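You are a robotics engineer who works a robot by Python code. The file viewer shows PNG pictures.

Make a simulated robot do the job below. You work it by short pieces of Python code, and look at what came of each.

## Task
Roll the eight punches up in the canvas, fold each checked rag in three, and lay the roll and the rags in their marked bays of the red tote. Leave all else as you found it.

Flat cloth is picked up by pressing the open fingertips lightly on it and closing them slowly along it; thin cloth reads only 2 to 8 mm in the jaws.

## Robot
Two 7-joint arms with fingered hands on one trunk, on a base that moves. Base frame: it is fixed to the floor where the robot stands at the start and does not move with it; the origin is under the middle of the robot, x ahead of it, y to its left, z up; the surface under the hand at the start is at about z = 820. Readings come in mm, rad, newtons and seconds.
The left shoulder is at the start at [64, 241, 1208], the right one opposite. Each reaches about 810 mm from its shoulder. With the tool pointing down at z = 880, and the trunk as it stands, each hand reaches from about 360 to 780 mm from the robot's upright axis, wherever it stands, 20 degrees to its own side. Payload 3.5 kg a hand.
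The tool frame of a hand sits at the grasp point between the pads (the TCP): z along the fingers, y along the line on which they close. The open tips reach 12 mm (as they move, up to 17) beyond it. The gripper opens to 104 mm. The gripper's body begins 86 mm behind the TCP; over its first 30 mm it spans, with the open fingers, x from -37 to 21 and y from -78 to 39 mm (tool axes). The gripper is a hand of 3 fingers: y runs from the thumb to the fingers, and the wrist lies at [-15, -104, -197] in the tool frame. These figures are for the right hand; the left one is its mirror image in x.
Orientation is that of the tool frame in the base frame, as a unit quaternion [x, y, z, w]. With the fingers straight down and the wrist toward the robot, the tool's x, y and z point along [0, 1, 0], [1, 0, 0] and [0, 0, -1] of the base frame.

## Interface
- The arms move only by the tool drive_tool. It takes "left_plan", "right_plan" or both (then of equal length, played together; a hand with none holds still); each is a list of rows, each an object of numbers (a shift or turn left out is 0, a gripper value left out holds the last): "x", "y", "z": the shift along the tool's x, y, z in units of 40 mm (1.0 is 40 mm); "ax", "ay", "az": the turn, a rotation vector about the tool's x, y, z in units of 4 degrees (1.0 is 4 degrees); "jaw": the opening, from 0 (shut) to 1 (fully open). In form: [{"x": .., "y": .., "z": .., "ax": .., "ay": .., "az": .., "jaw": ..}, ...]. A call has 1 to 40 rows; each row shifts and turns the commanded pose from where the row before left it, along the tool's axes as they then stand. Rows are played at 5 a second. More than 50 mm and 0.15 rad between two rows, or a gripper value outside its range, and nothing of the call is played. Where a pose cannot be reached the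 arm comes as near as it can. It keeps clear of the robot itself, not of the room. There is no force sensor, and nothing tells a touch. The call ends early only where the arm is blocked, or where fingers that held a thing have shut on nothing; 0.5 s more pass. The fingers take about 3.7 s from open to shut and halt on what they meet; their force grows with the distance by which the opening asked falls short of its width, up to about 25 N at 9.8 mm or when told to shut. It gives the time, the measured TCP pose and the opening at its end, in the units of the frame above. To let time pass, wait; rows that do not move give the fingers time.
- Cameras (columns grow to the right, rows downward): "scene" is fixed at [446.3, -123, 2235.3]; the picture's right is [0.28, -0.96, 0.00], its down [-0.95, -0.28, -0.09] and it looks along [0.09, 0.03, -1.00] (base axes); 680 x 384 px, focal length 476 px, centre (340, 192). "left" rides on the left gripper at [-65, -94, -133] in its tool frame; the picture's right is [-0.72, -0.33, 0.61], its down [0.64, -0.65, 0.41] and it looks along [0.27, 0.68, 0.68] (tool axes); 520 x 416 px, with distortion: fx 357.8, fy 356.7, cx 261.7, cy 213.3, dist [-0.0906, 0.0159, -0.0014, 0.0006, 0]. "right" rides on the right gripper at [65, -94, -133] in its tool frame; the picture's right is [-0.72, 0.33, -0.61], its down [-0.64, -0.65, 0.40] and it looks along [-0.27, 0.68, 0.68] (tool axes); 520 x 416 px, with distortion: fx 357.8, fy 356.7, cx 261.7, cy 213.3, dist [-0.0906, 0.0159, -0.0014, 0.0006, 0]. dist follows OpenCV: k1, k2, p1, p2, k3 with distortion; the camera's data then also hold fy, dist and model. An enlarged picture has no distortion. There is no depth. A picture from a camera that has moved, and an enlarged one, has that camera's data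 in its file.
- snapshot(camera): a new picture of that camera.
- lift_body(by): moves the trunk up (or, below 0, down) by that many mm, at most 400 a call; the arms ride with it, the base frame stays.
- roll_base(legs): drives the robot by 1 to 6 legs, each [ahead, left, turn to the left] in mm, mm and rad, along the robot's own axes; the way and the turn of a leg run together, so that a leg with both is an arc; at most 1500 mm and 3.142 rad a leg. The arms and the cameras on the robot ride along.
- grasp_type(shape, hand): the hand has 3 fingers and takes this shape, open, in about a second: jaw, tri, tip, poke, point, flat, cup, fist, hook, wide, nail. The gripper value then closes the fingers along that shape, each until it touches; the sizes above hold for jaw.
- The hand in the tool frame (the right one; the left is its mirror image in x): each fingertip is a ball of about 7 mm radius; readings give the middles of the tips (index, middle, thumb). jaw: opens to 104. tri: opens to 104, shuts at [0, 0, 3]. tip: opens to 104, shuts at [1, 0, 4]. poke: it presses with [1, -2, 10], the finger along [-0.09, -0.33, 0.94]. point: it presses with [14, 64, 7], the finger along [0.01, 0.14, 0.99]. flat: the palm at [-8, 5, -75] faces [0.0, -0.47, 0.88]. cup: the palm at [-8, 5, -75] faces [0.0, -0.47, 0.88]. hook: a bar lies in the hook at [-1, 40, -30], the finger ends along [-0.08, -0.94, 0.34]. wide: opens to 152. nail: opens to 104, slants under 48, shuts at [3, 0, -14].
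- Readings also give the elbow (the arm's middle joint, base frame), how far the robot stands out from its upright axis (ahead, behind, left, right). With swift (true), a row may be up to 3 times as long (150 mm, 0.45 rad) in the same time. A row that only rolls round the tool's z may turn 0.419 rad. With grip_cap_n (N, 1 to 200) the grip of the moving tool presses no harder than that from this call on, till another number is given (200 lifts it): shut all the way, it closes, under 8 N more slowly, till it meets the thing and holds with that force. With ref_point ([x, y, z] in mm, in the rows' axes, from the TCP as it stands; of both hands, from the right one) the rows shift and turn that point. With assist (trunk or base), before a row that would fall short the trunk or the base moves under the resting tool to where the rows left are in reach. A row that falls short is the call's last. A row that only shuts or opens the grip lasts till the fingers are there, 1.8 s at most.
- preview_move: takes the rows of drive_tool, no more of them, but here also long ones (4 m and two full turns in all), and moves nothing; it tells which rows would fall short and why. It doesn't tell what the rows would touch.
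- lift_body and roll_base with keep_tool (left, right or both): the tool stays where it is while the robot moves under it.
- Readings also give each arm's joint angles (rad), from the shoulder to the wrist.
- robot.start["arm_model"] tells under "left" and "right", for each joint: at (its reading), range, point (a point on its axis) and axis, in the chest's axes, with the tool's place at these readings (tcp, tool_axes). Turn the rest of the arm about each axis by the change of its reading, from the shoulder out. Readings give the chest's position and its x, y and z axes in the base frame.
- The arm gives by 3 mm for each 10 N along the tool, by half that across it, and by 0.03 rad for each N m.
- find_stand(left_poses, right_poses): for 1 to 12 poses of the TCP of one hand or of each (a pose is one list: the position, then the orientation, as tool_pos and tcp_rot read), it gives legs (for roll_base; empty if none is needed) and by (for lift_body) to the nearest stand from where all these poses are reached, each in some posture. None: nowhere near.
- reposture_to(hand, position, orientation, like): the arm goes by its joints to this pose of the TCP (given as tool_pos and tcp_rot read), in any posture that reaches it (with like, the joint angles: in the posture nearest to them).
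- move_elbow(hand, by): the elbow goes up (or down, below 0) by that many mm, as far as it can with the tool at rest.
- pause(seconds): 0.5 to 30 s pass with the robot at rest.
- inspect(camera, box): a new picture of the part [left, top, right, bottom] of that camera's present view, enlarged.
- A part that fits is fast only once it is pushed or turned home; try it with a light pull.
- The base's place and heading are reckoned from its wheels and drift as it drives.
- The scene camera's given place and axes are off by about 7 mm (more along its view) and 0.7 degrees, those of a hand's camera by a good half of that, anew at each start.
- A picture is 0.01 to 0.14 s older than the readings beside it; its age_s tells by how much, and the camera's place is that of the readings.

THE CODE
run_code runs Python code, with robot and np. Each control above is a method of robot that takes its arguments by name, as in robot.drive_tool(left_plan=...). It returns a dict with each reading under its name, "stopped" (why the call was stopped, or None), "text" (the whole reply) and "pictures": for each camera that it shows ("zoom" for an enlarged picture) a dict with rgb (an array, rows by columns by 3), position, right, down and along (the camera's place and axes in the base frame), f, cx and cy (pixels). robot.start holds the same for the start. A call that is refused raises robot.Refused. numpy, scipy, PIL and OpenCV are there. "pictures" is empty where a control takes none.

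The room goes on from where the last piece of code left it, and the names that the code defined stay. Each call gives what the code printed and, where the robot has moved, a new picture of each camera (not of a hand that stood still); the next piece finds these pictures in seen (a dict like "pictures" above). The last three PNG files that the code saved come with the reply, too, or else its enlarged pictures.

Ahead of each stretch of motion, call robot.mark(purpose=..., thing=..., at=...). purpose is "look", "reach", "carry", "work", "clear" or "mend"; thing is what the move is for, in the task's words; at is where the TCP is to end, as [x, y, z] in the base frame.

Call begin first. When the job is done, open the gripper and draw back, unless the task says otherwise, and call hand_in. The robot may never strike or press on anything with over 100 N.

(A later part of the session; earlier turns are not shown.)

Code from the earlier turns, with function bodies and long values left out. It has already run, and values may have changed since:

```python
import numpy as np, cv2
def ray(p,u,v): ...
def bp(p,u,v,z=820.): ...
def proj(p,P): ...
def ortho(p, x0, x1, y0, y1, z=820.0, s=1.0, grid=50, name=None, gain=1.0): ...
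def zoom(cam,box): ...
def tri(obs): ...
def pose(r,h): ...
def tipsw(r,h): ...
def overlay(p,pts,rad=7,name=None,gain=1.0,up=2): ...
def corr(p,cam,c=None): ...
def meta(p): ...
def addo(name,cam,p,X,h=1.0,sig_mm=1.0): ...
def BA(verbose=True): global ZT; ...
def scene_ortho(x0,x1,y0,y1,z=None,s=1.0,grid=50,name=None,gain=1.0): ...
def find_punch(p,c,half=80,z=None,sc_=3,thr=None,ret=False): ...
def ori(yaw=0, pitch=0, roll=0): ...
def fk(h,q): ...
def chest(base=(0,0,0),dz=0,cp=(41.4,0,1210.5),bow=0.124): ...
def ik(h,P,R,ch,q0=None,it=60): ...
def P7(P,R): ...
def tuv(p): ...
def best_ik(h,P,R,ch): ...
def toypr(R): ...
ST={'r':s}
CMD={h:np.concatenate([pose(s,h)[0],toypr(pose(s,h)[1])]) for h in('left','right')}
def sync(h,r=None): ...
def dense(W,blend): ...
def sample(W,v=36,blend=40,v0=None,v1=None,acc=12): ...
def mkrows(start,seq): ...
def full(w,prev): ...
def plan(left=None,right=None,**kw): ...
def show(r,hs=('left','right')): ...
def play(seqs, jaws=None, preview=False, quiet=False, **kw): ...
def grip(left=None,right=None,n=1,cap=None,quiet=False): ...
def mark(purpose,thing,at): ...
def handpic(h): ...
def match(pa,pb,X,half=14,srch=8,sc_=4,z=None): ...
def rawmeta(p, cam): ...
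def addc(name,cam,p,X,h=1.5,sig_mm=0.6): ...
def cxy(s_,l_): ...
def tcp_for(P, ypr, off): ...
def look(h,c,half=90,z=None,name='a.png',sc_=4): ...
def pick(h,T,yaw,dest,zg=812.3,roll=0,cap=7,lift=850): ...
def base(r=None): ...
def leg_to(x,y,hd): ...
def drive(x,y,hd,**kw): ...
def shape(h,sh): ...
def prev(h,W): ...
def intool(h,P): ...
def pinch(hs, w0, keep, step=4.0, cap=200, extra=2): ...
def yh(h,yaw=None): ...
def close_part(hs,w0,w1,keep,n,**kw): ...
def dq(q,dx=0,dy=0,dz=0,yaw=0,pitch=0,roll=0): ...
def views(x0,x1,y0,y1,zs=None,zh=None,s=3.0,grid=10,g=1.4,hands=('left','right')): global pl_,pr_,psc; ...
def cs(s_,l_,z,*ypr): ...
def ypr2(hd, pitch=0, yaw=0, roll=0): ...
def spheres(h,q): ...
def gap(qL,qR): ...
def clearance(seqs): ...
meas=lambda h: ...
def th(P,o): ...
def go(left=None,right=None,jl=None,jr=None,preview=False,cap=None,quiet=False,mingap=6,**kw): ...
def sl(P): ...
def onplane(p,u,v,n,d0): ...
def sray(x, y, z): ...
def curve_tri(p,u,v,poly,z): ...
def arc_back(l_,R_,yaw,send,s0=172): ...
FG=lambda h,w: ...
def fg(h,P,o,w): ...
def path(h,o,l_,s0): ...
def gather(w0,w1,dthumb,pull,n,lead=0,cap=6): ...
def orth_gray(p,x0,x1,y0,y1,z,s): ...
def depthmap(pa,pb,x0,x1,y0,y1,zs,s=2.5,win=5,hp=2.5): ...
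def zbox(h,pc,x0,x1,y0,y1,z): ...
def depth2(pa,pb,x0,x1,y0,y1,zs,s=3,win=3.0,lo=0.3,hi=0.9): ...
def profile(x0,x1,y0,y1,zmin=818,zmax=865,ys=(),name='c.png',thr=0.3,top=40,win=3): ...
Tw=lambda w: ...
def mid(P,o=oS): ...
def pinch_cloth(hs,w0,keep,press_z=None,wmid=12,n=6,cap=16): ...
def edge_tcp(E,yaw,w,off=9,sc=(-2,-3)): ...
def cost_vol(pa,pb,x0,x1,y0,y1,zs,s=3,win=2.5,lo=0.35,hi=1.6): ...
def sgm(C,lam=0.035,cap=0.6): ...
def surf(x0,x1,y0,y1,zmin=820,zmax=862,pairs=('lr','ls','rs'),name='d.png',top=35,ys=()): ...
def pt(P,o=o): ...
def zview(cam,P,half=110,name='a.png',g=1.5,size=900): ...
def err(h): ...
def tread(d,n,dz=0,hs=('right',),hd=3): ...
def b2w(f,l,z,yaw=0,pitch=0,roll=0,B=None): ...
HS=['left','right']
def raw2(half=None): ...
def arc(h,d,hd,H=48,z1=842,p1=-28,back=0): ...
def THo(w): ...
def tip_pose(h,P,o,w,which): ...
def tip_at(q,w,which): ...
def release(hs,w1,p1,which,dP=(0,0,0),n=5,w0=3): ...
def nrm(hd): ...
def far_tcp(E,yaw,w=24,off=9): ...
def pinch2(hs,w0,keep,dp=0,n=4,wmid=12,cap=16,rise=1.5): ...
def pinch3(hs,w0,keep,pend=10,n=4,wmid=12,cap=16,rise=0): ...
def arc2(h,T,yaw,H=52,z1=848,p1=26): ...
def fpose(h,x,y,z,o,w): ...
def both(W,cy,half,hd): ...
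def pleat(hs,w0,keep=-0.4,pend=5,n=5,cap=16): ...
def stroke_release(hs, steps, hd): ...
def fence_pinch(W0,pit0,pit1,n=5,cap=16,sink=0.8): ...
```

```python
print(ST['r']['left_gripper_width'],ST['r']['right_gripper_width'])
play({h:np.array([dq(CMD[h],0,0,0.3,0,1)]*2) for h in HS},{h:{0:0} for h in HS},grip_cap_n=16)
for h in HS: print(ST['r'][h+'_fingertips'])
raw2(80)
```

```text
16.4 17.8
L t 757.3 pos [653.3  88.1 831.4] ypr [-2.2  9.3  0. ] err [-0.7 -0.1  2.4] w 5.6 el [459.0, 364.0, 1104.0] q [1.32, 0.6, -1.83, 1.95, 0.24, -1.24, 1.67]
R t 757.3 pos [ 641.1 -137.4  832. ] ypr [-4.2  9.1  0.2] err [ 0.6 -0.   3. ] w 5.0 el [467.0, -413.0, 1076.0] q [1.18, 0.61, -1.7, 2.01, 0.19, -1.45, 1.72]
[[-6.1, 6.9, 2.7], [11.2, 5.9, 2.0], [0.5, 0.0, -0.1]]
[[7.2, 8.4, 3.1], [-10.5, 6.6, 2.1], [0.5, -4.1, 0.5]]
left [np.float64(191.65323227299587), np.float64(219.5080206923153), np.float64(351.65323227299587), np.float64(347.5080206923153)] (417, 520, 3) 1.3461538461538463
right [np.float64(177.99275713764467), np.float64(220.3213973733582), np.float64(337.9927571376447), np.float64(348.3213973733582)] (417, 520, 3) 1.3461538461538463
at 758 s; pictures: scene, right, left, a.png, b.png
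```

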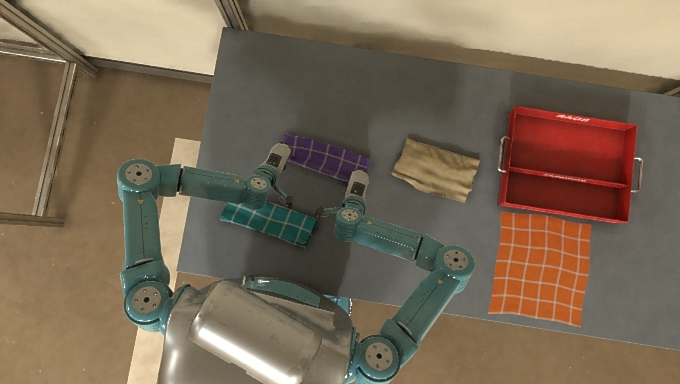

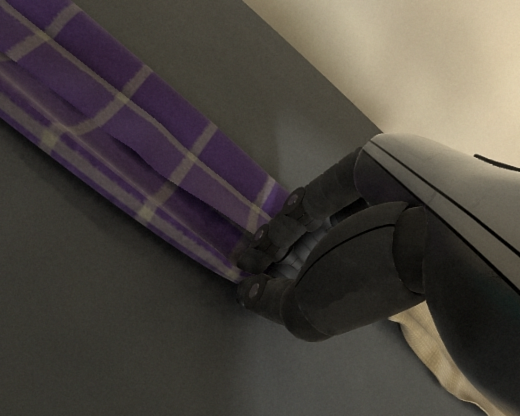

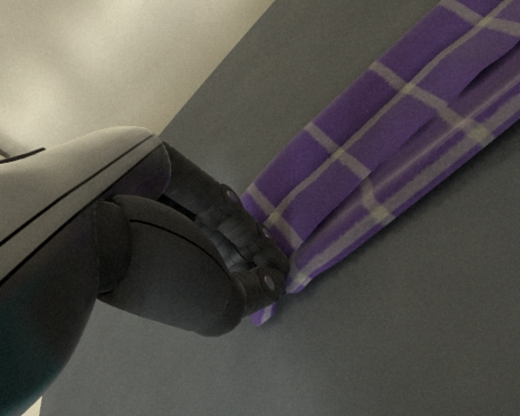

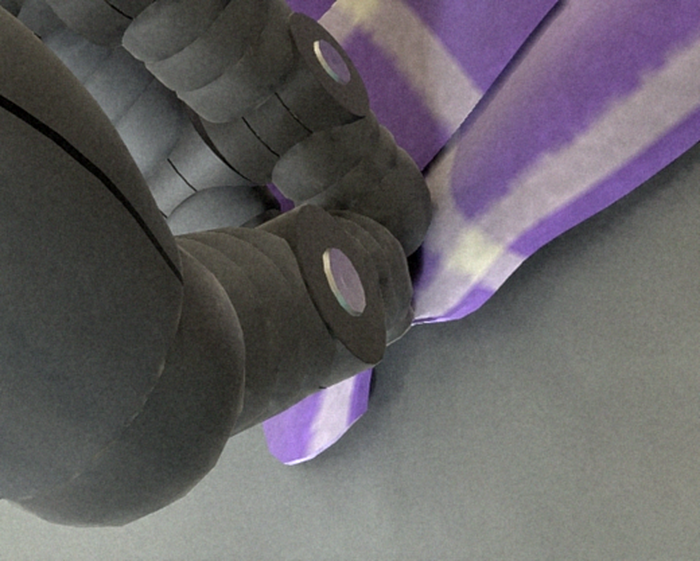

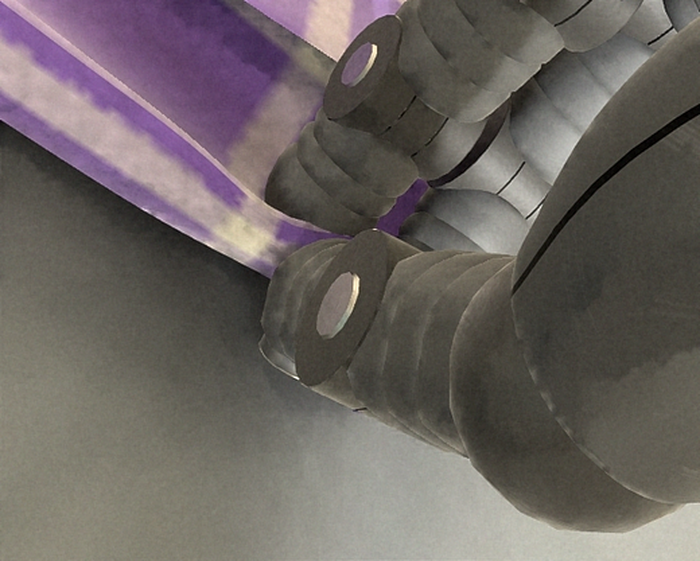

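```python
qL,qR=CMD['left'].copy(),CMD['right'].copy()
go(left=[dq(qL,6,-1,25),[680,85,905,-1,12,0]],right=[dq(qR,8,1,25),[676,-136,905,-2,12,0]],v=14,blend=15)
for h in HS: print(ST['r'][h+'_fingertips'])
```

```text
L t 759.1 pos [673.1  85.9 890.6] ypr [-1.3 10.9  0.1] err [ -6.9   0.9 -14.4] w 0.0 el [469.0, 366.0, 1137.0] q [1.45, 0.61, -1.78, 2.0, 0.36, -1.3, 1.64]
R t 759.1 pos [ 668.8 -136.4  889.7] ypr [-2.6 11.4 -0.1] err [ -7.2  -0.4 -15.3] w 4.4 el [479.0, -417.0, 1105.0] q [1.3, 0.62, -1.64, 2.05, 0.3, -1.47, 1.63]
STOPPED: stopped in row 6 (left hand): the held thing left the tool; the commanded pose is now the measured one | time_s: 759.1
left_tool_pos: [673.1, 85.9, 890.6]
left_tcp_rot: [0.712, 0.696, 0.067, 0.067]
left_gripper_width: 0.0
left_shape: jaw
left_fingertips: [[-6.4, 5.2, 5.2], [10.9, 4.9, 3.0], [0.6, -3.6, 3.1]]
left_joint angles: [1.447, 0.607, -1.785, 2.005, 0.363, -1.299, 1.635]
left_elbow: [469.0, 366.0, 1137.0]
right_tool_pos: [668.8, -136.4, 889.7]
right_tcp_rot: [0.719, 0.687, 0.068, 0.072]
right_
Traceback (most recent call last):
  File "code271", line 2, in <module>
    go(left=[dq(qL,6,-1,25),[680,85,905,-1,12,0]],right=[dq(qR,8,1,25),[676,-136,905,-2,12,0]],v=14,blend=15)
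    ~~^^^^^^^^^^^^^^^^^^^^^^^^^^^^^^^^^^^^^^^^^^^^^^^^^^^^^^^^^^^^^^^^^^^^^^^^^^^^^^^^^^^^^^^^^^^^^^^^^^^^^^^
  File "code63", line 13, in go
    return play(seqs,jaws,False,quiet,**({} if cap is None else dict(grip_cap_n=cap)))
  File "code12", line 64, in play
    raise RuntimeError('stopped: '+str(r['stopped']))
RuntimeError: stopped: stopped in row 6 (left hand): the held thing left the tool; the commanded pose is now the measured one
at 759 s; pictures: scene, right, left
```

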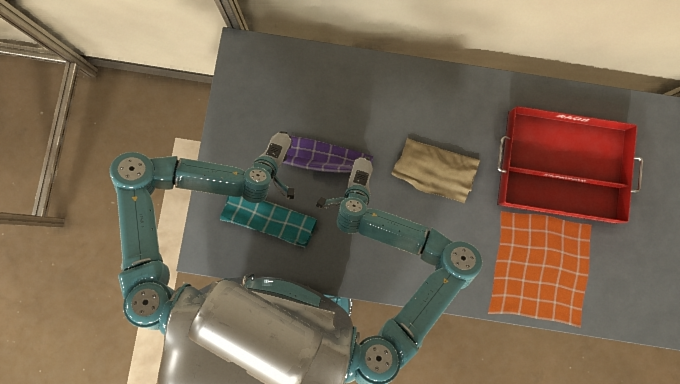

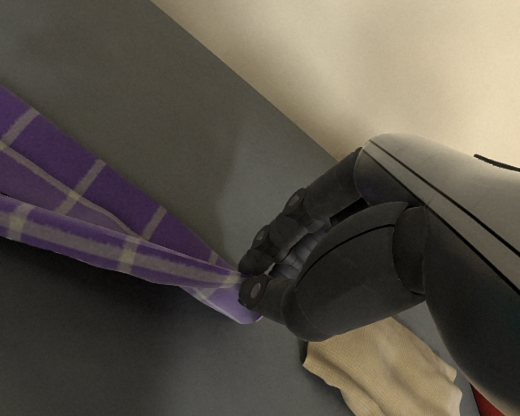

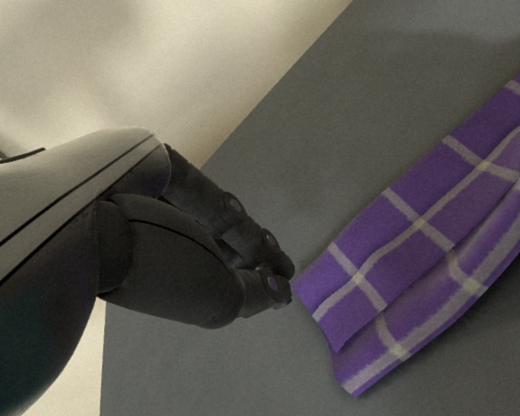

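```python
for h in HS: sync(h)
views(600,800,-200,140,s=2.6,grid=20,zs=826,zh=825,hands=('left',))
zview('left',[670,40,835],140,'b.png',g=1.9);
```

```text
[ 555.2   24.4 1002.7] [ 549.2  -63.4 1004.8]
left [np.float64(262.86008466020166), np.float64(165.05577170663287), 520, np.float64(389.05577170663287)] (417, 520, 3) 1.7307692307692308
at 763 s; pictures: c.png, a.png, b.png
```

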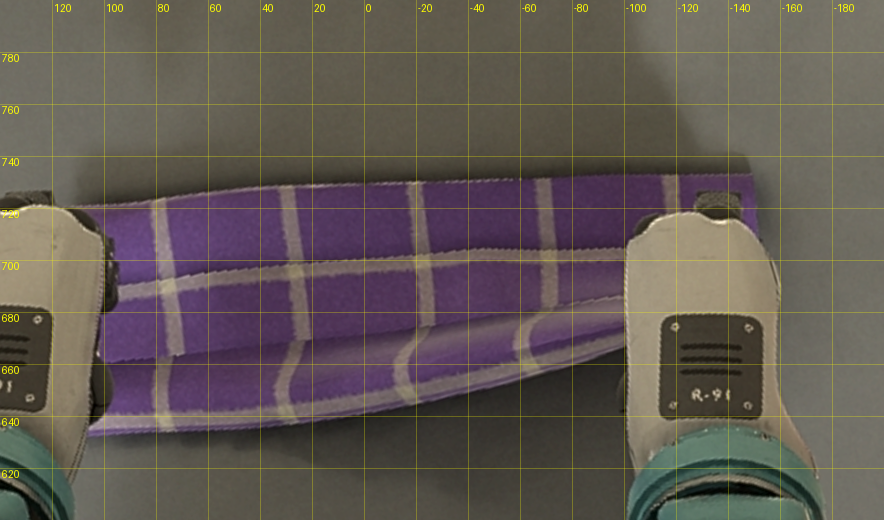

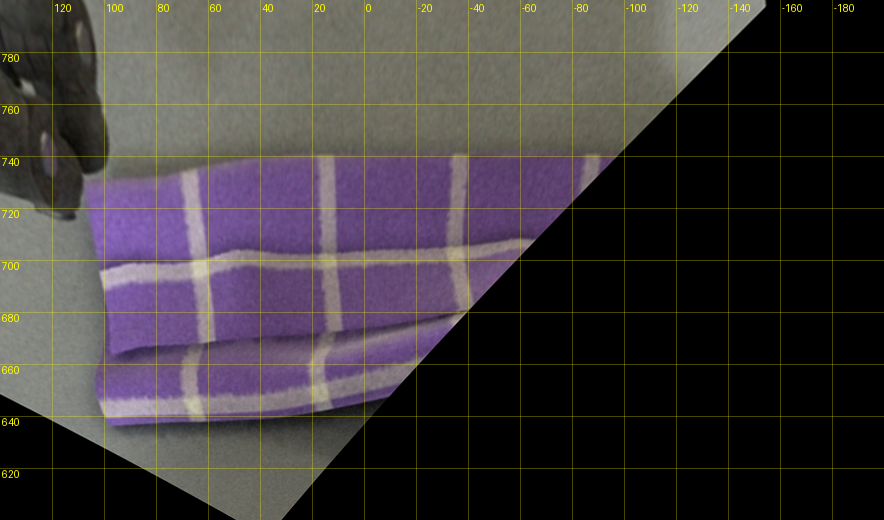

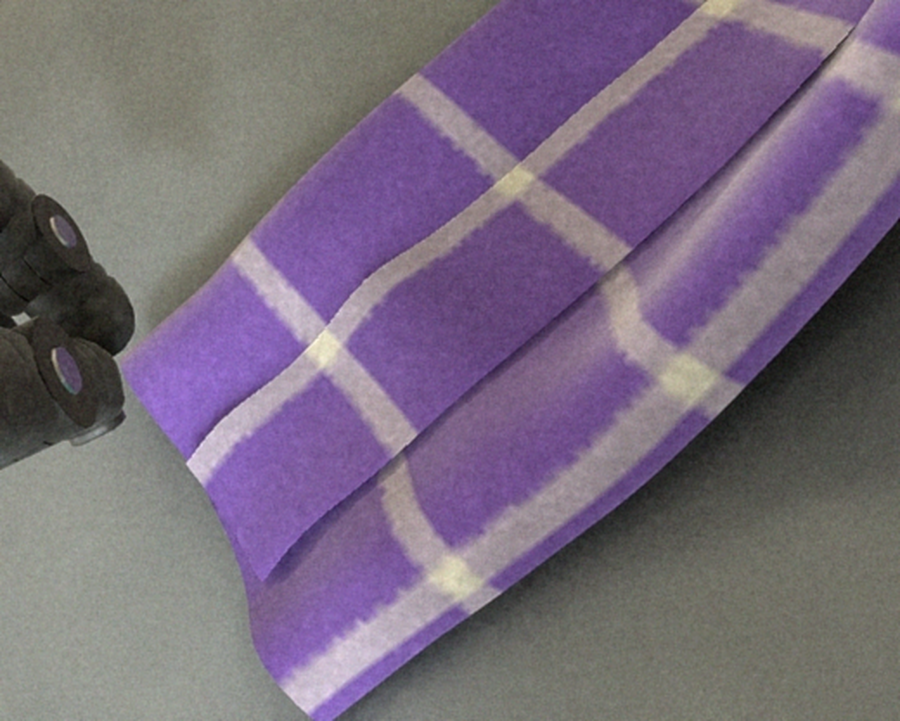

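```python
def scoop(spec,w0,p0,p1,zt=828.6,press=3.0,n=4,cap=16):
    # spec: {hand:(thumb xy, yaw)}; thumb stays where it is on the table, pitch ramps while the fingers draw in
    seqs={};jaws={}
    for h,(P,yaw) in spec.items():
        S=[]
        for k in range(1,n+1):
            f=k/n; w=w0+(12-w0)*f; o=(yaw,p0+(p1-p0)*f**1.3,0)
            S.append([*tcp_for([*P,zt-press],o,[0,-(w/2+7),2.0-1.0*f]),*o])
        seqs[h]=np.array(S); jaws[h]={k:w0+(12-w0)*(k+1)/n for k in range(n)}
    r=play(seqs,jaws,quiet=True,grip_cap_n=cap)
    for h in spec: print('mid',np.round(tipsw(r,h),1).tolist(),np.round(err(h),1),r[h+'_gripper_width'])
def scoop_start(P,yaw,w0,p0,zt=828.6,press=3.0,dz=0):
    o=(yaw,p0,0); return [*tcp_for([*P,zt-press+dz],o,[0,-(w0/2+7),2.0]),*o]
Pt=[627,81]
mark('mend','purple rag',scoop_start(Pt,3,30,7))
go(left=[scoop_start(Pt,3,30,7,dz=22),scoop_start(Pt,3,30,7)],jl=30,v=18,blend=10,quiet=True)
print(np.round(tipsw(ST['r'],'left'),1).tolist(),np.round(err('left'),1))
scoop({'left':(Pt,3)},30,7,18)
zview('left',ST['r']['left_tool_pos'],80,'a.png',g=1.8,size=700);
```

```text
[[671.5, 76.1, 834.4], [670.1, 92.8, 833.5], [625.9, 81.0, 829.6]] [-0.1 -1.2  4.7]
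mid [[647.2, 75.7, 831.6], [649.2, 92.8, 831.8], [637.0, 80.8, 832.7]] [ 0.5 -0.   0.2] 12.4
left [np.float64(190.85551657949685), np.float64(219.1636563705606), np.float64(350.85551657949685), np.float64(347.1636563705606)] (417, 520, 3) 1.3461538461538463
at 766 s; pictures: scene, left, a.png
```

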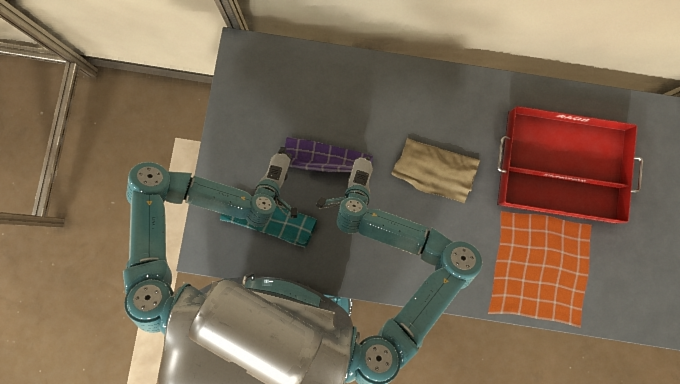

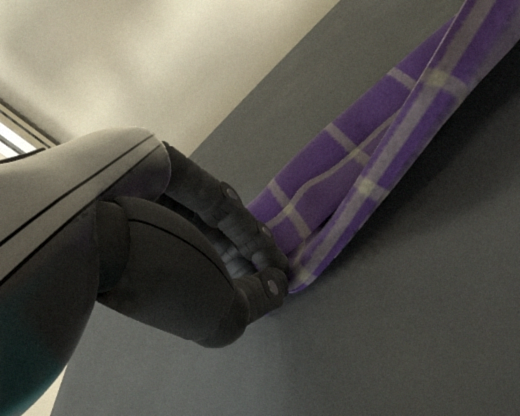

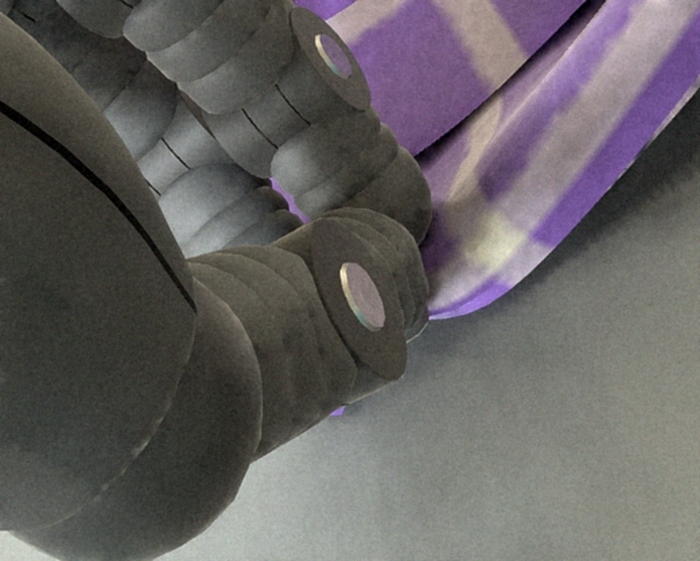

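```python
q=CMD['left'].copy()
play({'left':np.array([dq(q,0,0,8,0,-3),dq(q,2,0,16,0,-9),dq(q,5,0,20,0,-15),dq(q,7,0,21,0,-17),dq(q,7,0,21,0,-17)])},{'left':{1:32}})
views(580,780,-200,140,s=2.6,grid=10,zs=826,zh=825,hands=('left',))
zview('left',[650,50,830],120,'b.png',g=1.9);
```

```text
L t 770.1 pos [646.   81.4 852.7] ypr [ 3.2  1.1 -0.1] err [-0.  -0.2  1.1] w 32.2 el [472.0, 353.0, 1121.0] q [1.39, 0.56, -1.77, 1.94, 0.51, -1.33, 1.64]
[554.2  12.3 983.7] [ 549.2  -63.3 1005. ]
left [np.float64(222.49211299638023), np.float64(160.05112893571135), np.float64(462.49211299638023), np.float64(352.05112893571135)] (417, 520, 3) 1.7307692307692308
at 771 s; pictures: scene, left, c.png, a.png, b.png
```

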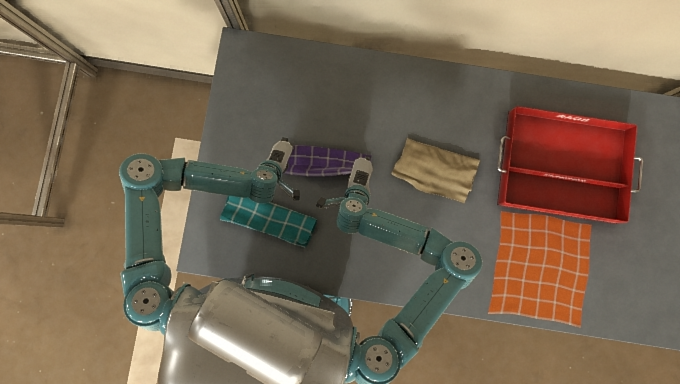

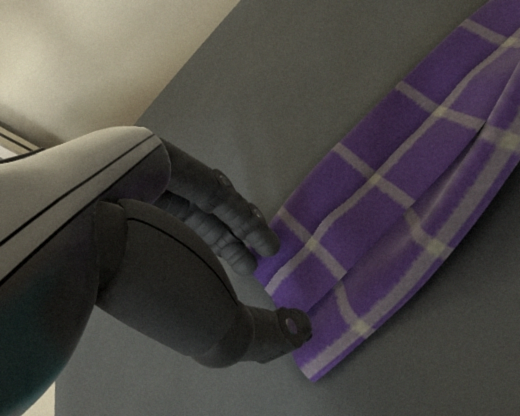

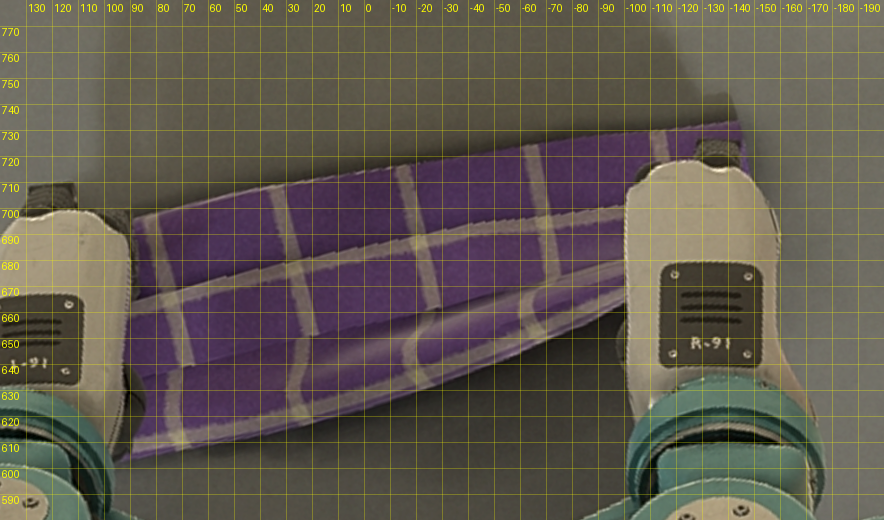

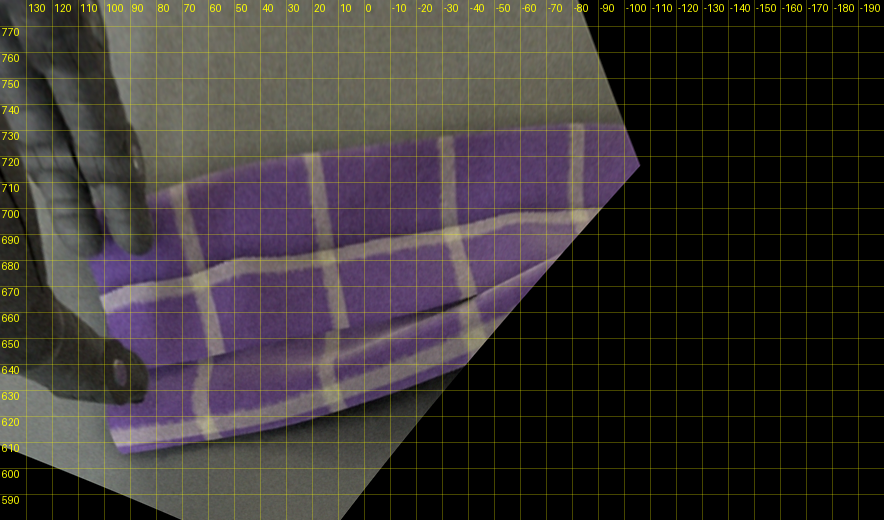

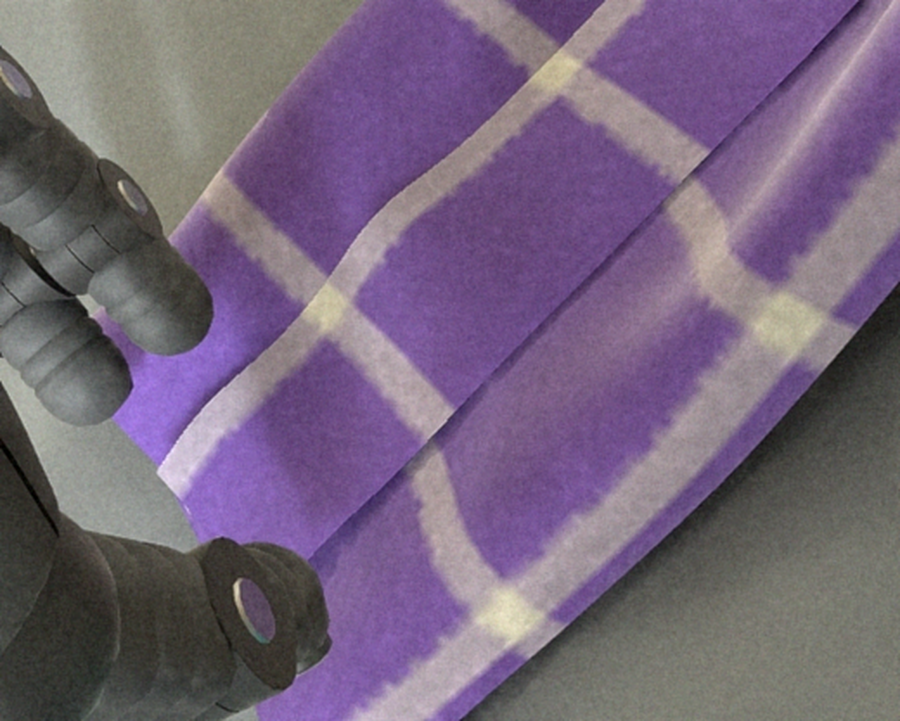

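```python
tl=edge_tcp([610,75],11,30,sc=(0,0))
go(left=[[*tl,846,11,2.5,0],[*tl,831,11,2.5,0]],v=15,blend=8,quiet=True)
print(np.round(tipsw(ST['r'],'left'),1).tolist(),np.round(err('left'),1))
pleat(['left'],31,keep=-0.7,pend=4,n=5)
print(ST['r']['left_fingertips'])
zview('left',ST['r']['left_tool_pos'],80,'a.png',g=1.8,size=700);
```

```text
[[648.6, 76.4, 830.8], [645.2, 92.6, 833.4], [601.5, 71.6, 829.3]] [ 1.1 -0.2  3.2]
mid [831.7 832.7 833.6] [ 1.4 -0.2  2.4]
L t 777.3 pos [617.6  76.2 832.8] ypr [10.8  6.7 -0.2] err [ 0.4 -0.2  1.8] w 10.0 el [469.0, 336.0, 1093.0] q [1.29, 0.5, -1.82, 2.0, 0.31, -1.54, 1.88]
[[-6.0, 6.7, 1.3], [11.4, 10.4, 2.4], [-0.9, -0.9, -1.1]]
left [np.float64(190.94075439725134), np.float64(219.9706278642676), np.float64(350.94075439725134), np.float64(347.9706278642676)] (417, 520, 3) 1.3461538461538463
at 777 s; pictures: scene, left, a.png
```

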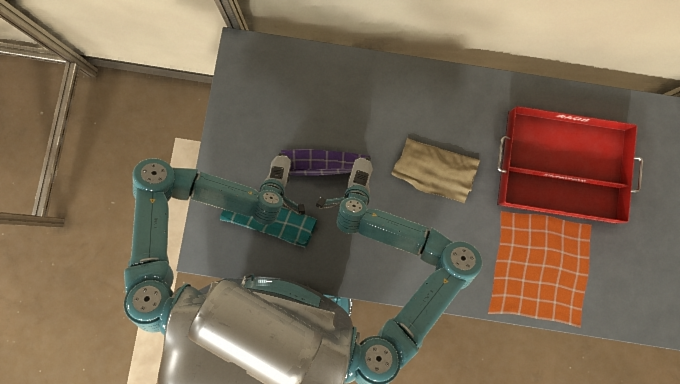

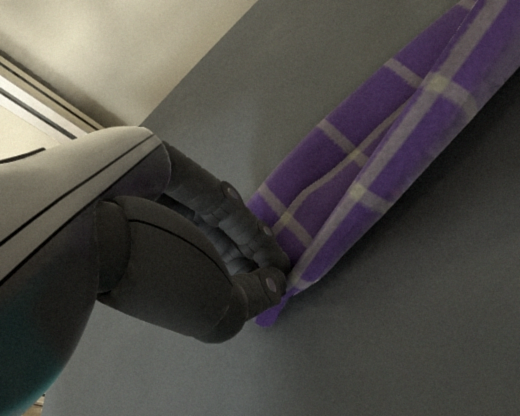

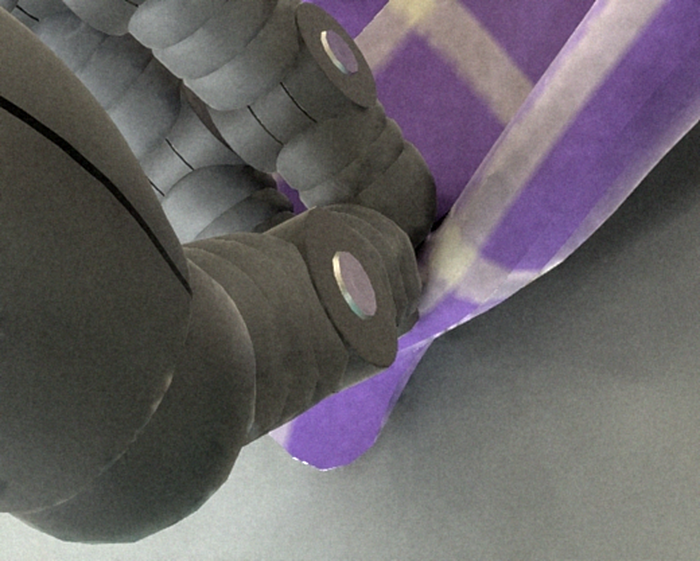

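```python
go(left=[dq(CMD['left'],4,0,18),[655,78,885,6,10,0]],v=12,blend=10)
print(ST['r']['left_fingertips'])
zview('left',ST['r']['left_tool_pos'],110,'a.png',g=1.8,size=700);
```

```text
L t 779.0 pos [655.2  77.7 886.2] ypr [ 6.1  9.9 -0.2] err [ 0.2 -0.3  1.2] w 0.0 el [476.0, 348.0, 1127.0] q [1.41, 0.54, -1.77, 2.02, 0.37, -1.47, 1.75]
STOPPED: stopped in row 6 (left hand): the held thing left the tool; the commanded pose is now the measured one | time_s: 779.0
left_tool_pos: [655.2, 77.7, 886.2]
left_tcp_rot: [0.666, 0.741, 0.063, 0.059]
left_gripper_width: 0.0
left_shape: jaw
left_fingertips: [[-5.6, 4.9, 3.8], [10.5, 4.7, 2.8], [1.2, -3.9, 1.6]]
left_joint angles: [1.414, 0.541, -1.773, 2.025, 0.372, -1.473, 1.752]
left_elbow: [476.0, 348.0, 1127.0]
right_tool_pos: [668.8, -136.5, 889.7]
right_tcp_rot: [0.719, 0.687, 0.068, 0.072]
right_
Traceback (most recent call last):
  File "code276", line 1, in <module>
    go(left=[dq(CMD['left'],4,0,18),[655,78,885,6,10,0]],v=12,blend=10)
    ~~^^^^^^^^^^^^^^^^^^^^^^^^^^^^^^^^^^^^^^^^^^^^^^^^^^^^^^^^^^^^^^^^^
  File "code63", line 13, in go
    return play(seqs,jaws,False,quiet,**({} if cap is None else dict(grip_cap_n=cap)))
  File "code12", line 64, in play
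    raise RuntimeError('stopped: '+str(r['stopped']))
RuntimeError: stopped: stopped in row 6 (left hand): the held thing left the tool; the commanded pose is now the measured one
at 779 s; pictures: scene, left
```

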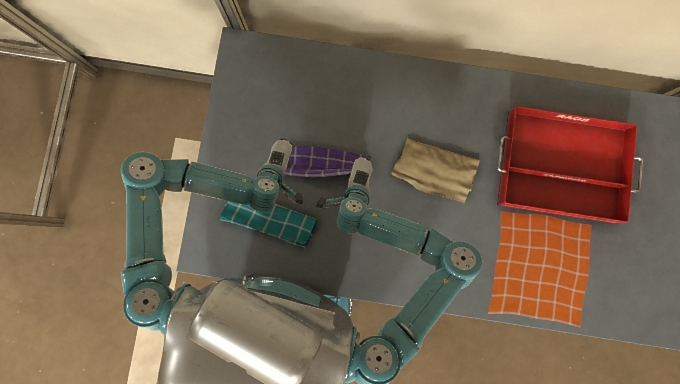

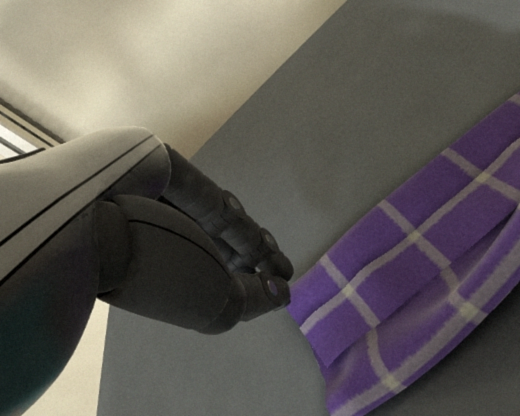

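```python
for h in HS: sync(h)
mark('mend','purple rag',[690,-105,950])
go(left=[[640,105,888,4,6,0],[625,118,890,2,2,0]],right=[[678,-128,920,2,12,0],[690,-108,955,6,12,0]],jl=30,v=16)
views(560,820,-200,160,s=2.4,grid=20,zs=826,zh=825,hands=('left',))
zview('left',[650,30,840],160,'b.png',g=1.9);
```

```text
L t 780.8 pos [625.  117.9 889.8] ypr [ 1.9  2.3 -0.2] err [ 0.  -0.1 -0.2] w 27.4 el [449.0, 396.0, 1144.0] q [1.44, 0.73, -1.75, 2.14, 0.52, -1.36, 1.61]
R t 780.8 pos [ 690.5 -108.3  955.3] ypr [ 6.  12.1 -0.1] err [ 0.5 -0.3  0.3] w 4.4 el [493.0, -412.0, 1142.0] q [1.44, 0.61, -1.57, 2.04, 0.47, -1.4, 1.46]
[ 529.2   51.  1018.9] [ 560.   -54.1 1069. ]
left [np.float64(268.32394363660876), np.float64(56.834523248867924), 520, np.float64(312.8345232488679)] (417, 520, 3) 1.7307692307692308
at 781 s; pictures: scene, right, left, c.png, a.png, b.png
```

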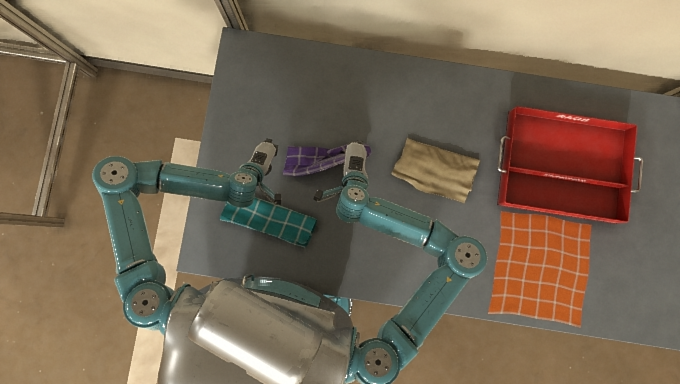

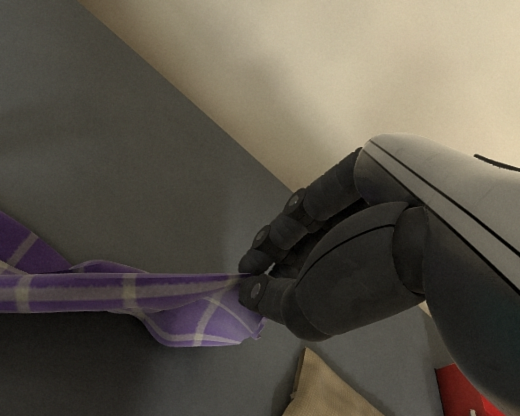

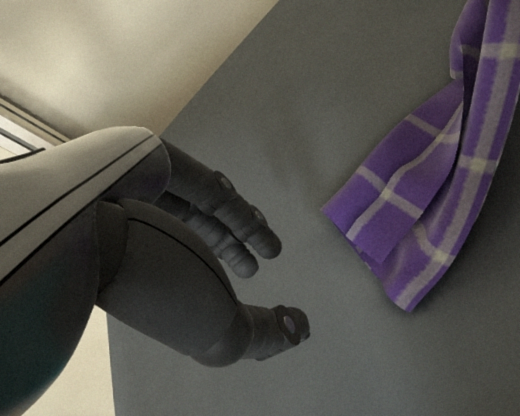

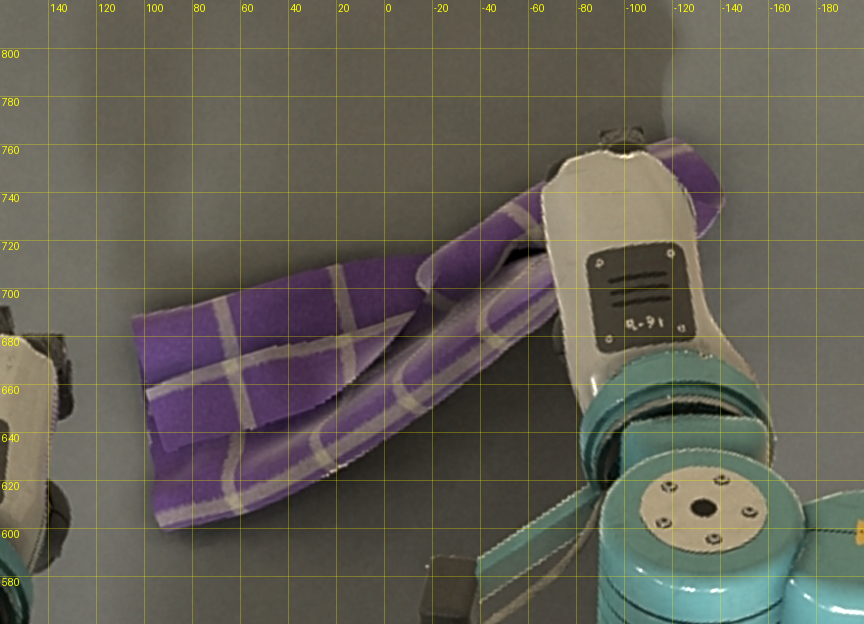

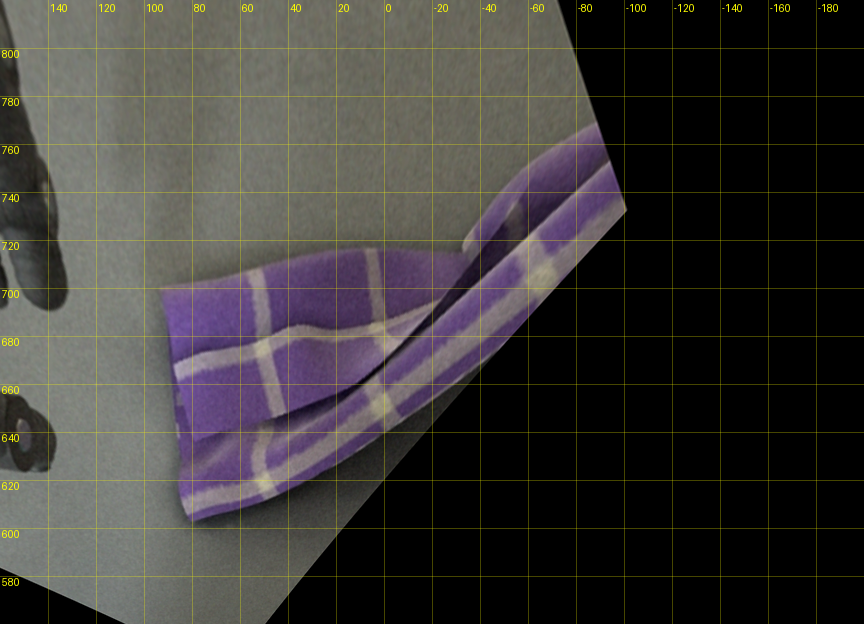

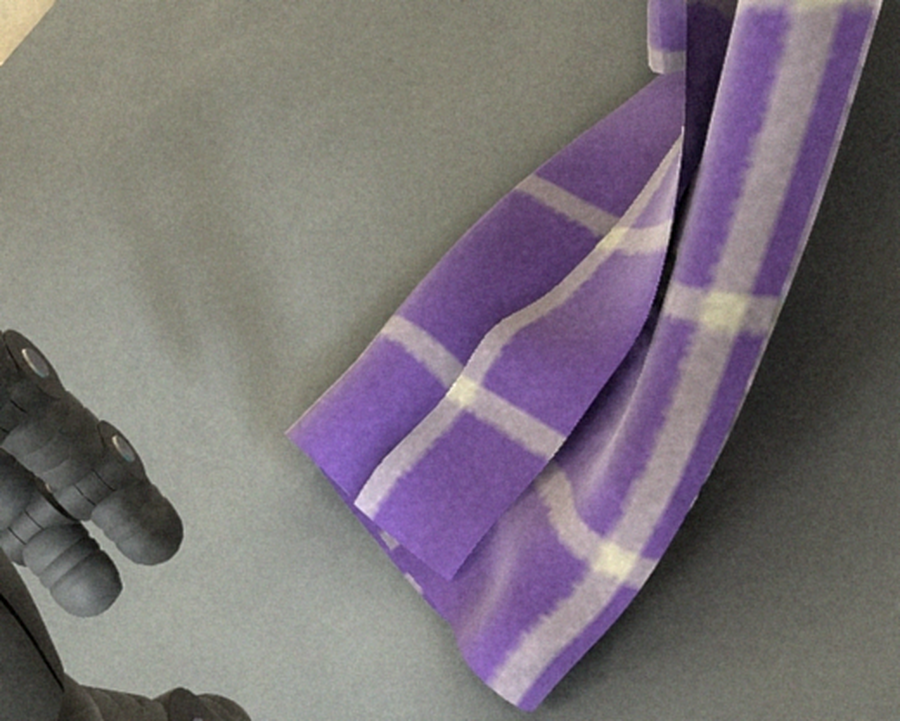

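```python
tl=np.array([611,38])+5*nrm(18)
mark('mend','purple rag',[*tl,833])
go(left=[[*(tl+[-4,10]),872,14,2,0],[*tl,852,18,2,0],[*tl,832.5,18,2,0]],jl=28,v=20,blend=12,quiet=True)
print(np.round(tipsw(ST['r'],'left'),1).tolist(),np.round(err('left'),1))
zview('left',ST['r']['left_tool_pos'],100,'a.png',g=1.8,size=700);
```

```text
[[637.6, 39.5, 830.6], [632.3, 56.2, 829.4], [594.8, 32.2, 830.2]] [-0.4 -0.4  1.2]
left [np.float64(170.73013056163228), np.float64(203.87278897110156), np.float64(370.7301305616323), np.float64(363.87278897110156)] (417, 520, 3) 1.3461538461538463
at 783 s; pictures: scene, left, a.png
```

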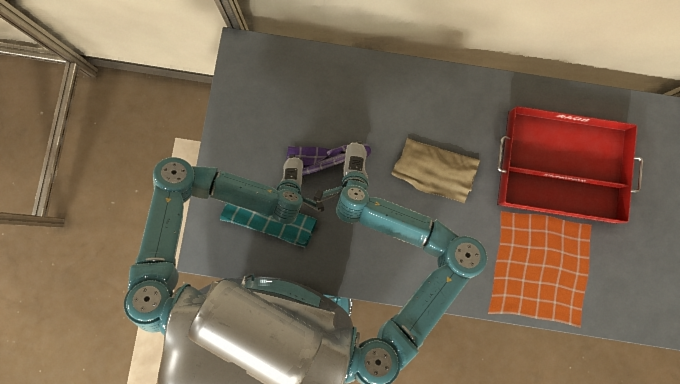

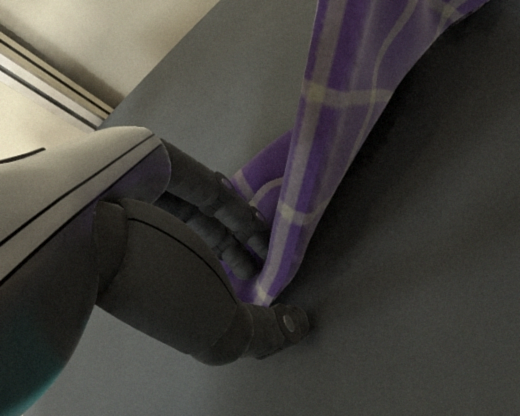

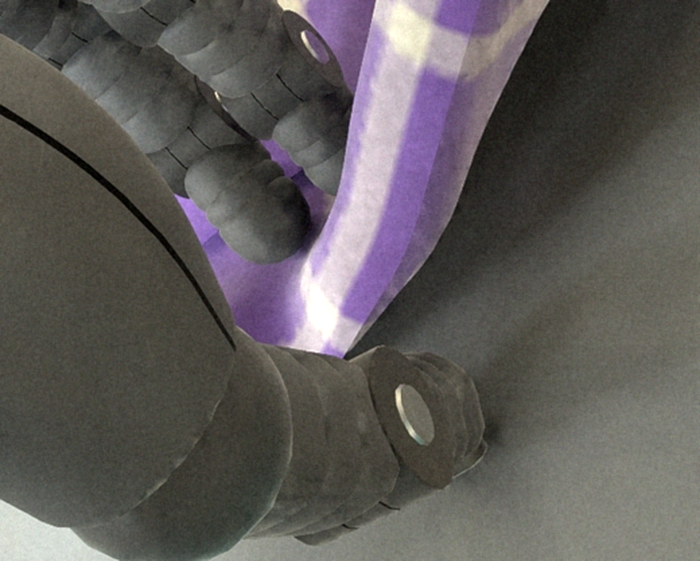

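```python
close_part(['left'],28,12,{'left':0.8},3,quiet=True,grip_cap_n=16)
play({'left':np.array([dq(CMD['left'],0,0,0.5)]*2)},{'left':{0:0}},grip_cap_n=16)
print(ST['r']['left_fingertips'])
zview('left',ST['r']['left_tool_pos'],100,'a.png',g=1.8,size=700);
```

```text
[[-5.9, 10.5, 1.9], [10.8, 12.5, 2.5], [-1.7, -4.5, -1.0]]
L t 788.4 pos [622.1  41.3 832.9] ypr [17.7  1.9  0.1] err [ 0.3 -0.2 -0.1] w 8.6 el [486.0, 293.0, 1091.0] q [1.3, 0.34, -1.76, 1.86, 0.47, -1.61, 1.93]
[[-5.7, 9.0, 2.8], [10.4, 10.3, 2.8], [-1.9, -4.7, -0.2]]
left [np.float64(170.98883342081905), np.float64(204.22995980368626), np.float64(370.98883342081905), np.float64(364.22995980368626)] (417, 520, 3) 1.3461538461538463
at 788 s; pictures: scene, left, a.png
```

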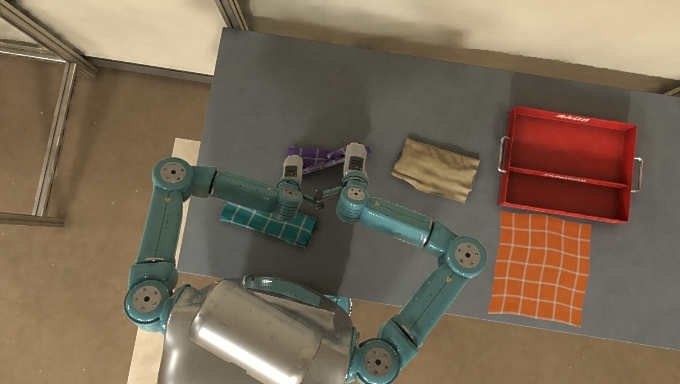

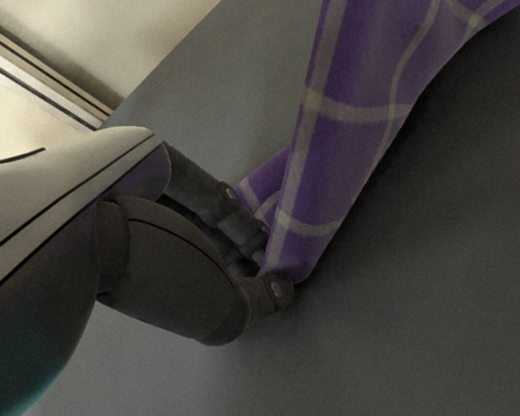

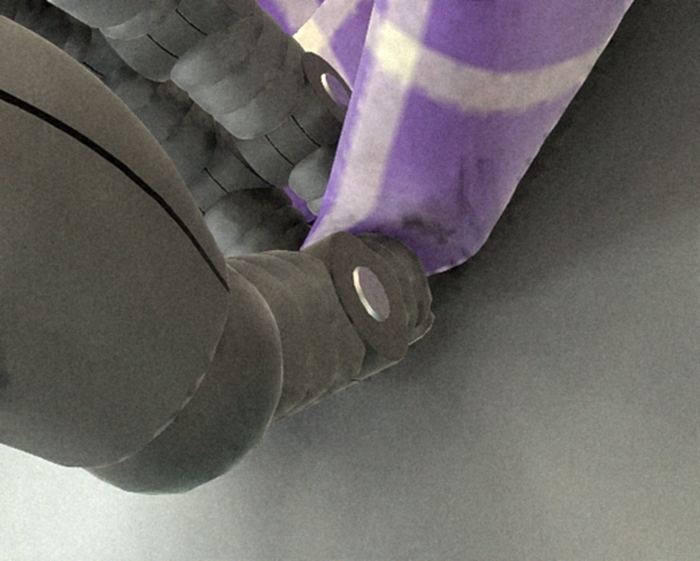

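```python
go(left=[[640,48,890,12,6,0],[655,58,975,4,10,0],[655,62,1050,2,12,0]],right=[[685,-115,965,5,12,0],[668,-132,1000,3,12,0],[662,-135,1050,2,12,0]],v=22,blend=25)
print(ST['r']['left_fingertips'],ST['r']['right_fingertips'])
I,_=scene_ortho(560,820,-240,200,z=900,s=2.2,grid=1000,name='c.png',gain=1.5)
```

```text
L t 791.6 pos [ 654.9   62.1 1049.8] ypr [ 2.1 11.9  0.1] err [-0.1  0.1 -0.2] w 6.0 el [488.0, 350.0, 1214.0] q [1.71, 0.55, -1.54, 2.17, 0.75, -1.63, 1.59]
R t 791.6 pos [ 662.3 -134.2 1050.1] ypr [ 1.8 11.9  0.1] err [0.3 0.8 0.1] w 4.4 el [491.0, -431.0, 1189.0] q [1.6, 0.68, -1.42, 2.22, 0.72, -1.62, 1.46]
[[-5.3, 8.3, 3.3], [11.2, 9.4, 2.7], [-1.8, -5.1, 1.1]] [[7.1, 7.5, 3.2], [-9.8, 6.3, 2.4], [0.1, -5.1, 1.5]]
at 792 s; pictures: scene, right, left, c.png
```

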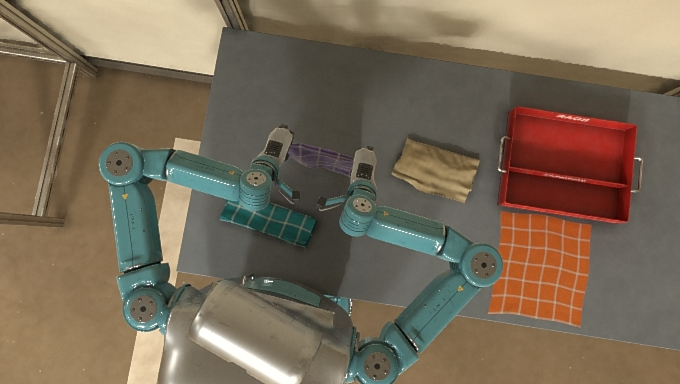

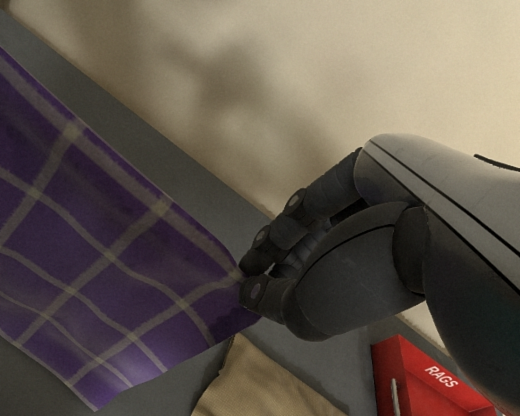

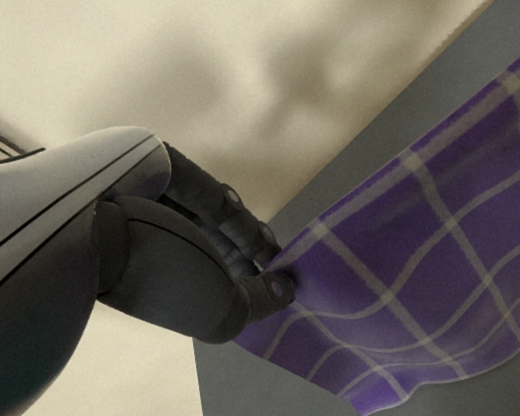

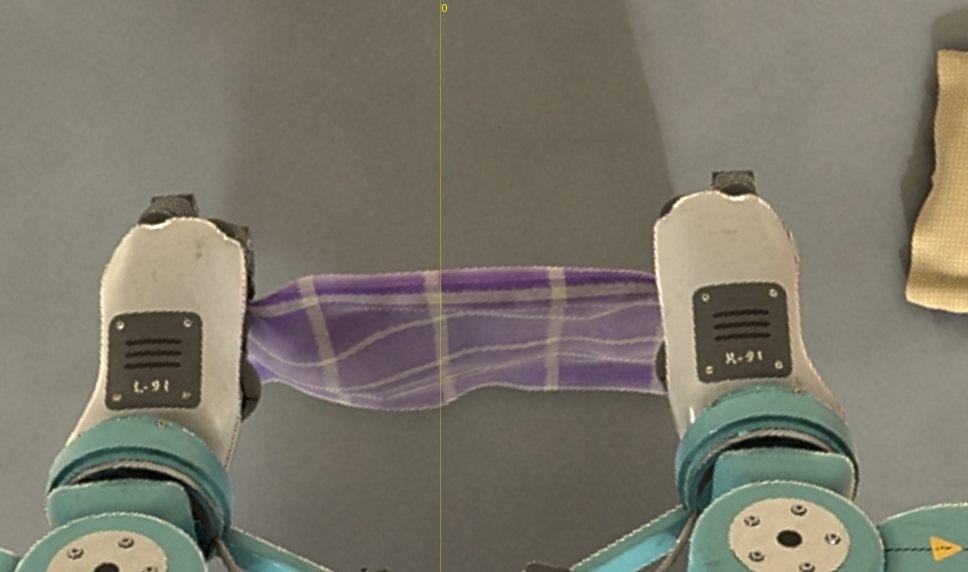

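```python
def both2(W,c0,half,hd):
    n=nrm(hd); l=np.array([-n[1],n[0]]); L=[];R=[]
    for s,z,p in W:
        c=np.array(c0,float)+n*s; L.append([*(c+l*half),z,hd,p,0]); R.append([*(c-l*half),z,hd,p,0])
    return L,R
c0=[658.5,-36]
WL,WR=both2([(2,1012,10),(45,962,5),(98,912,0)],c0,98.5,2)
mark('work','purple rag',WL[-1])
go(left=WL,right=WR,v=18,blend=25)
views(580,820,-200,160,s=2.4,grid=20,zs=822,zh=822)
```

```text
L t 794.5 pos [752.7  66.2 911.3] ypr [ 1.9  0.1 -0.2] err [-0.3  0.3 -0.7] w 6.0 el [499.0, 311.0, 1151.0] q [1.5, 0.41, -1.62, 1.53, 0.77, -1.2, 1.31]
R t 794.5 pos [ 760.1 -131.1  912. ] ypr [ 1.9  0.2 -0.2] err [ 0.2 -0.1  0. ] w 4.4 el [505.0, -384.0, 1136.0] q [1.42, 0.5, -1.51, 1.57, 0.73, -1.22, 1.2]
[ 661.5   -0.6 1044. ] [ 659.3  -67.  1048.5]
at 795 s; pictures: scene, right, left, c.png, a.png, b.png
```

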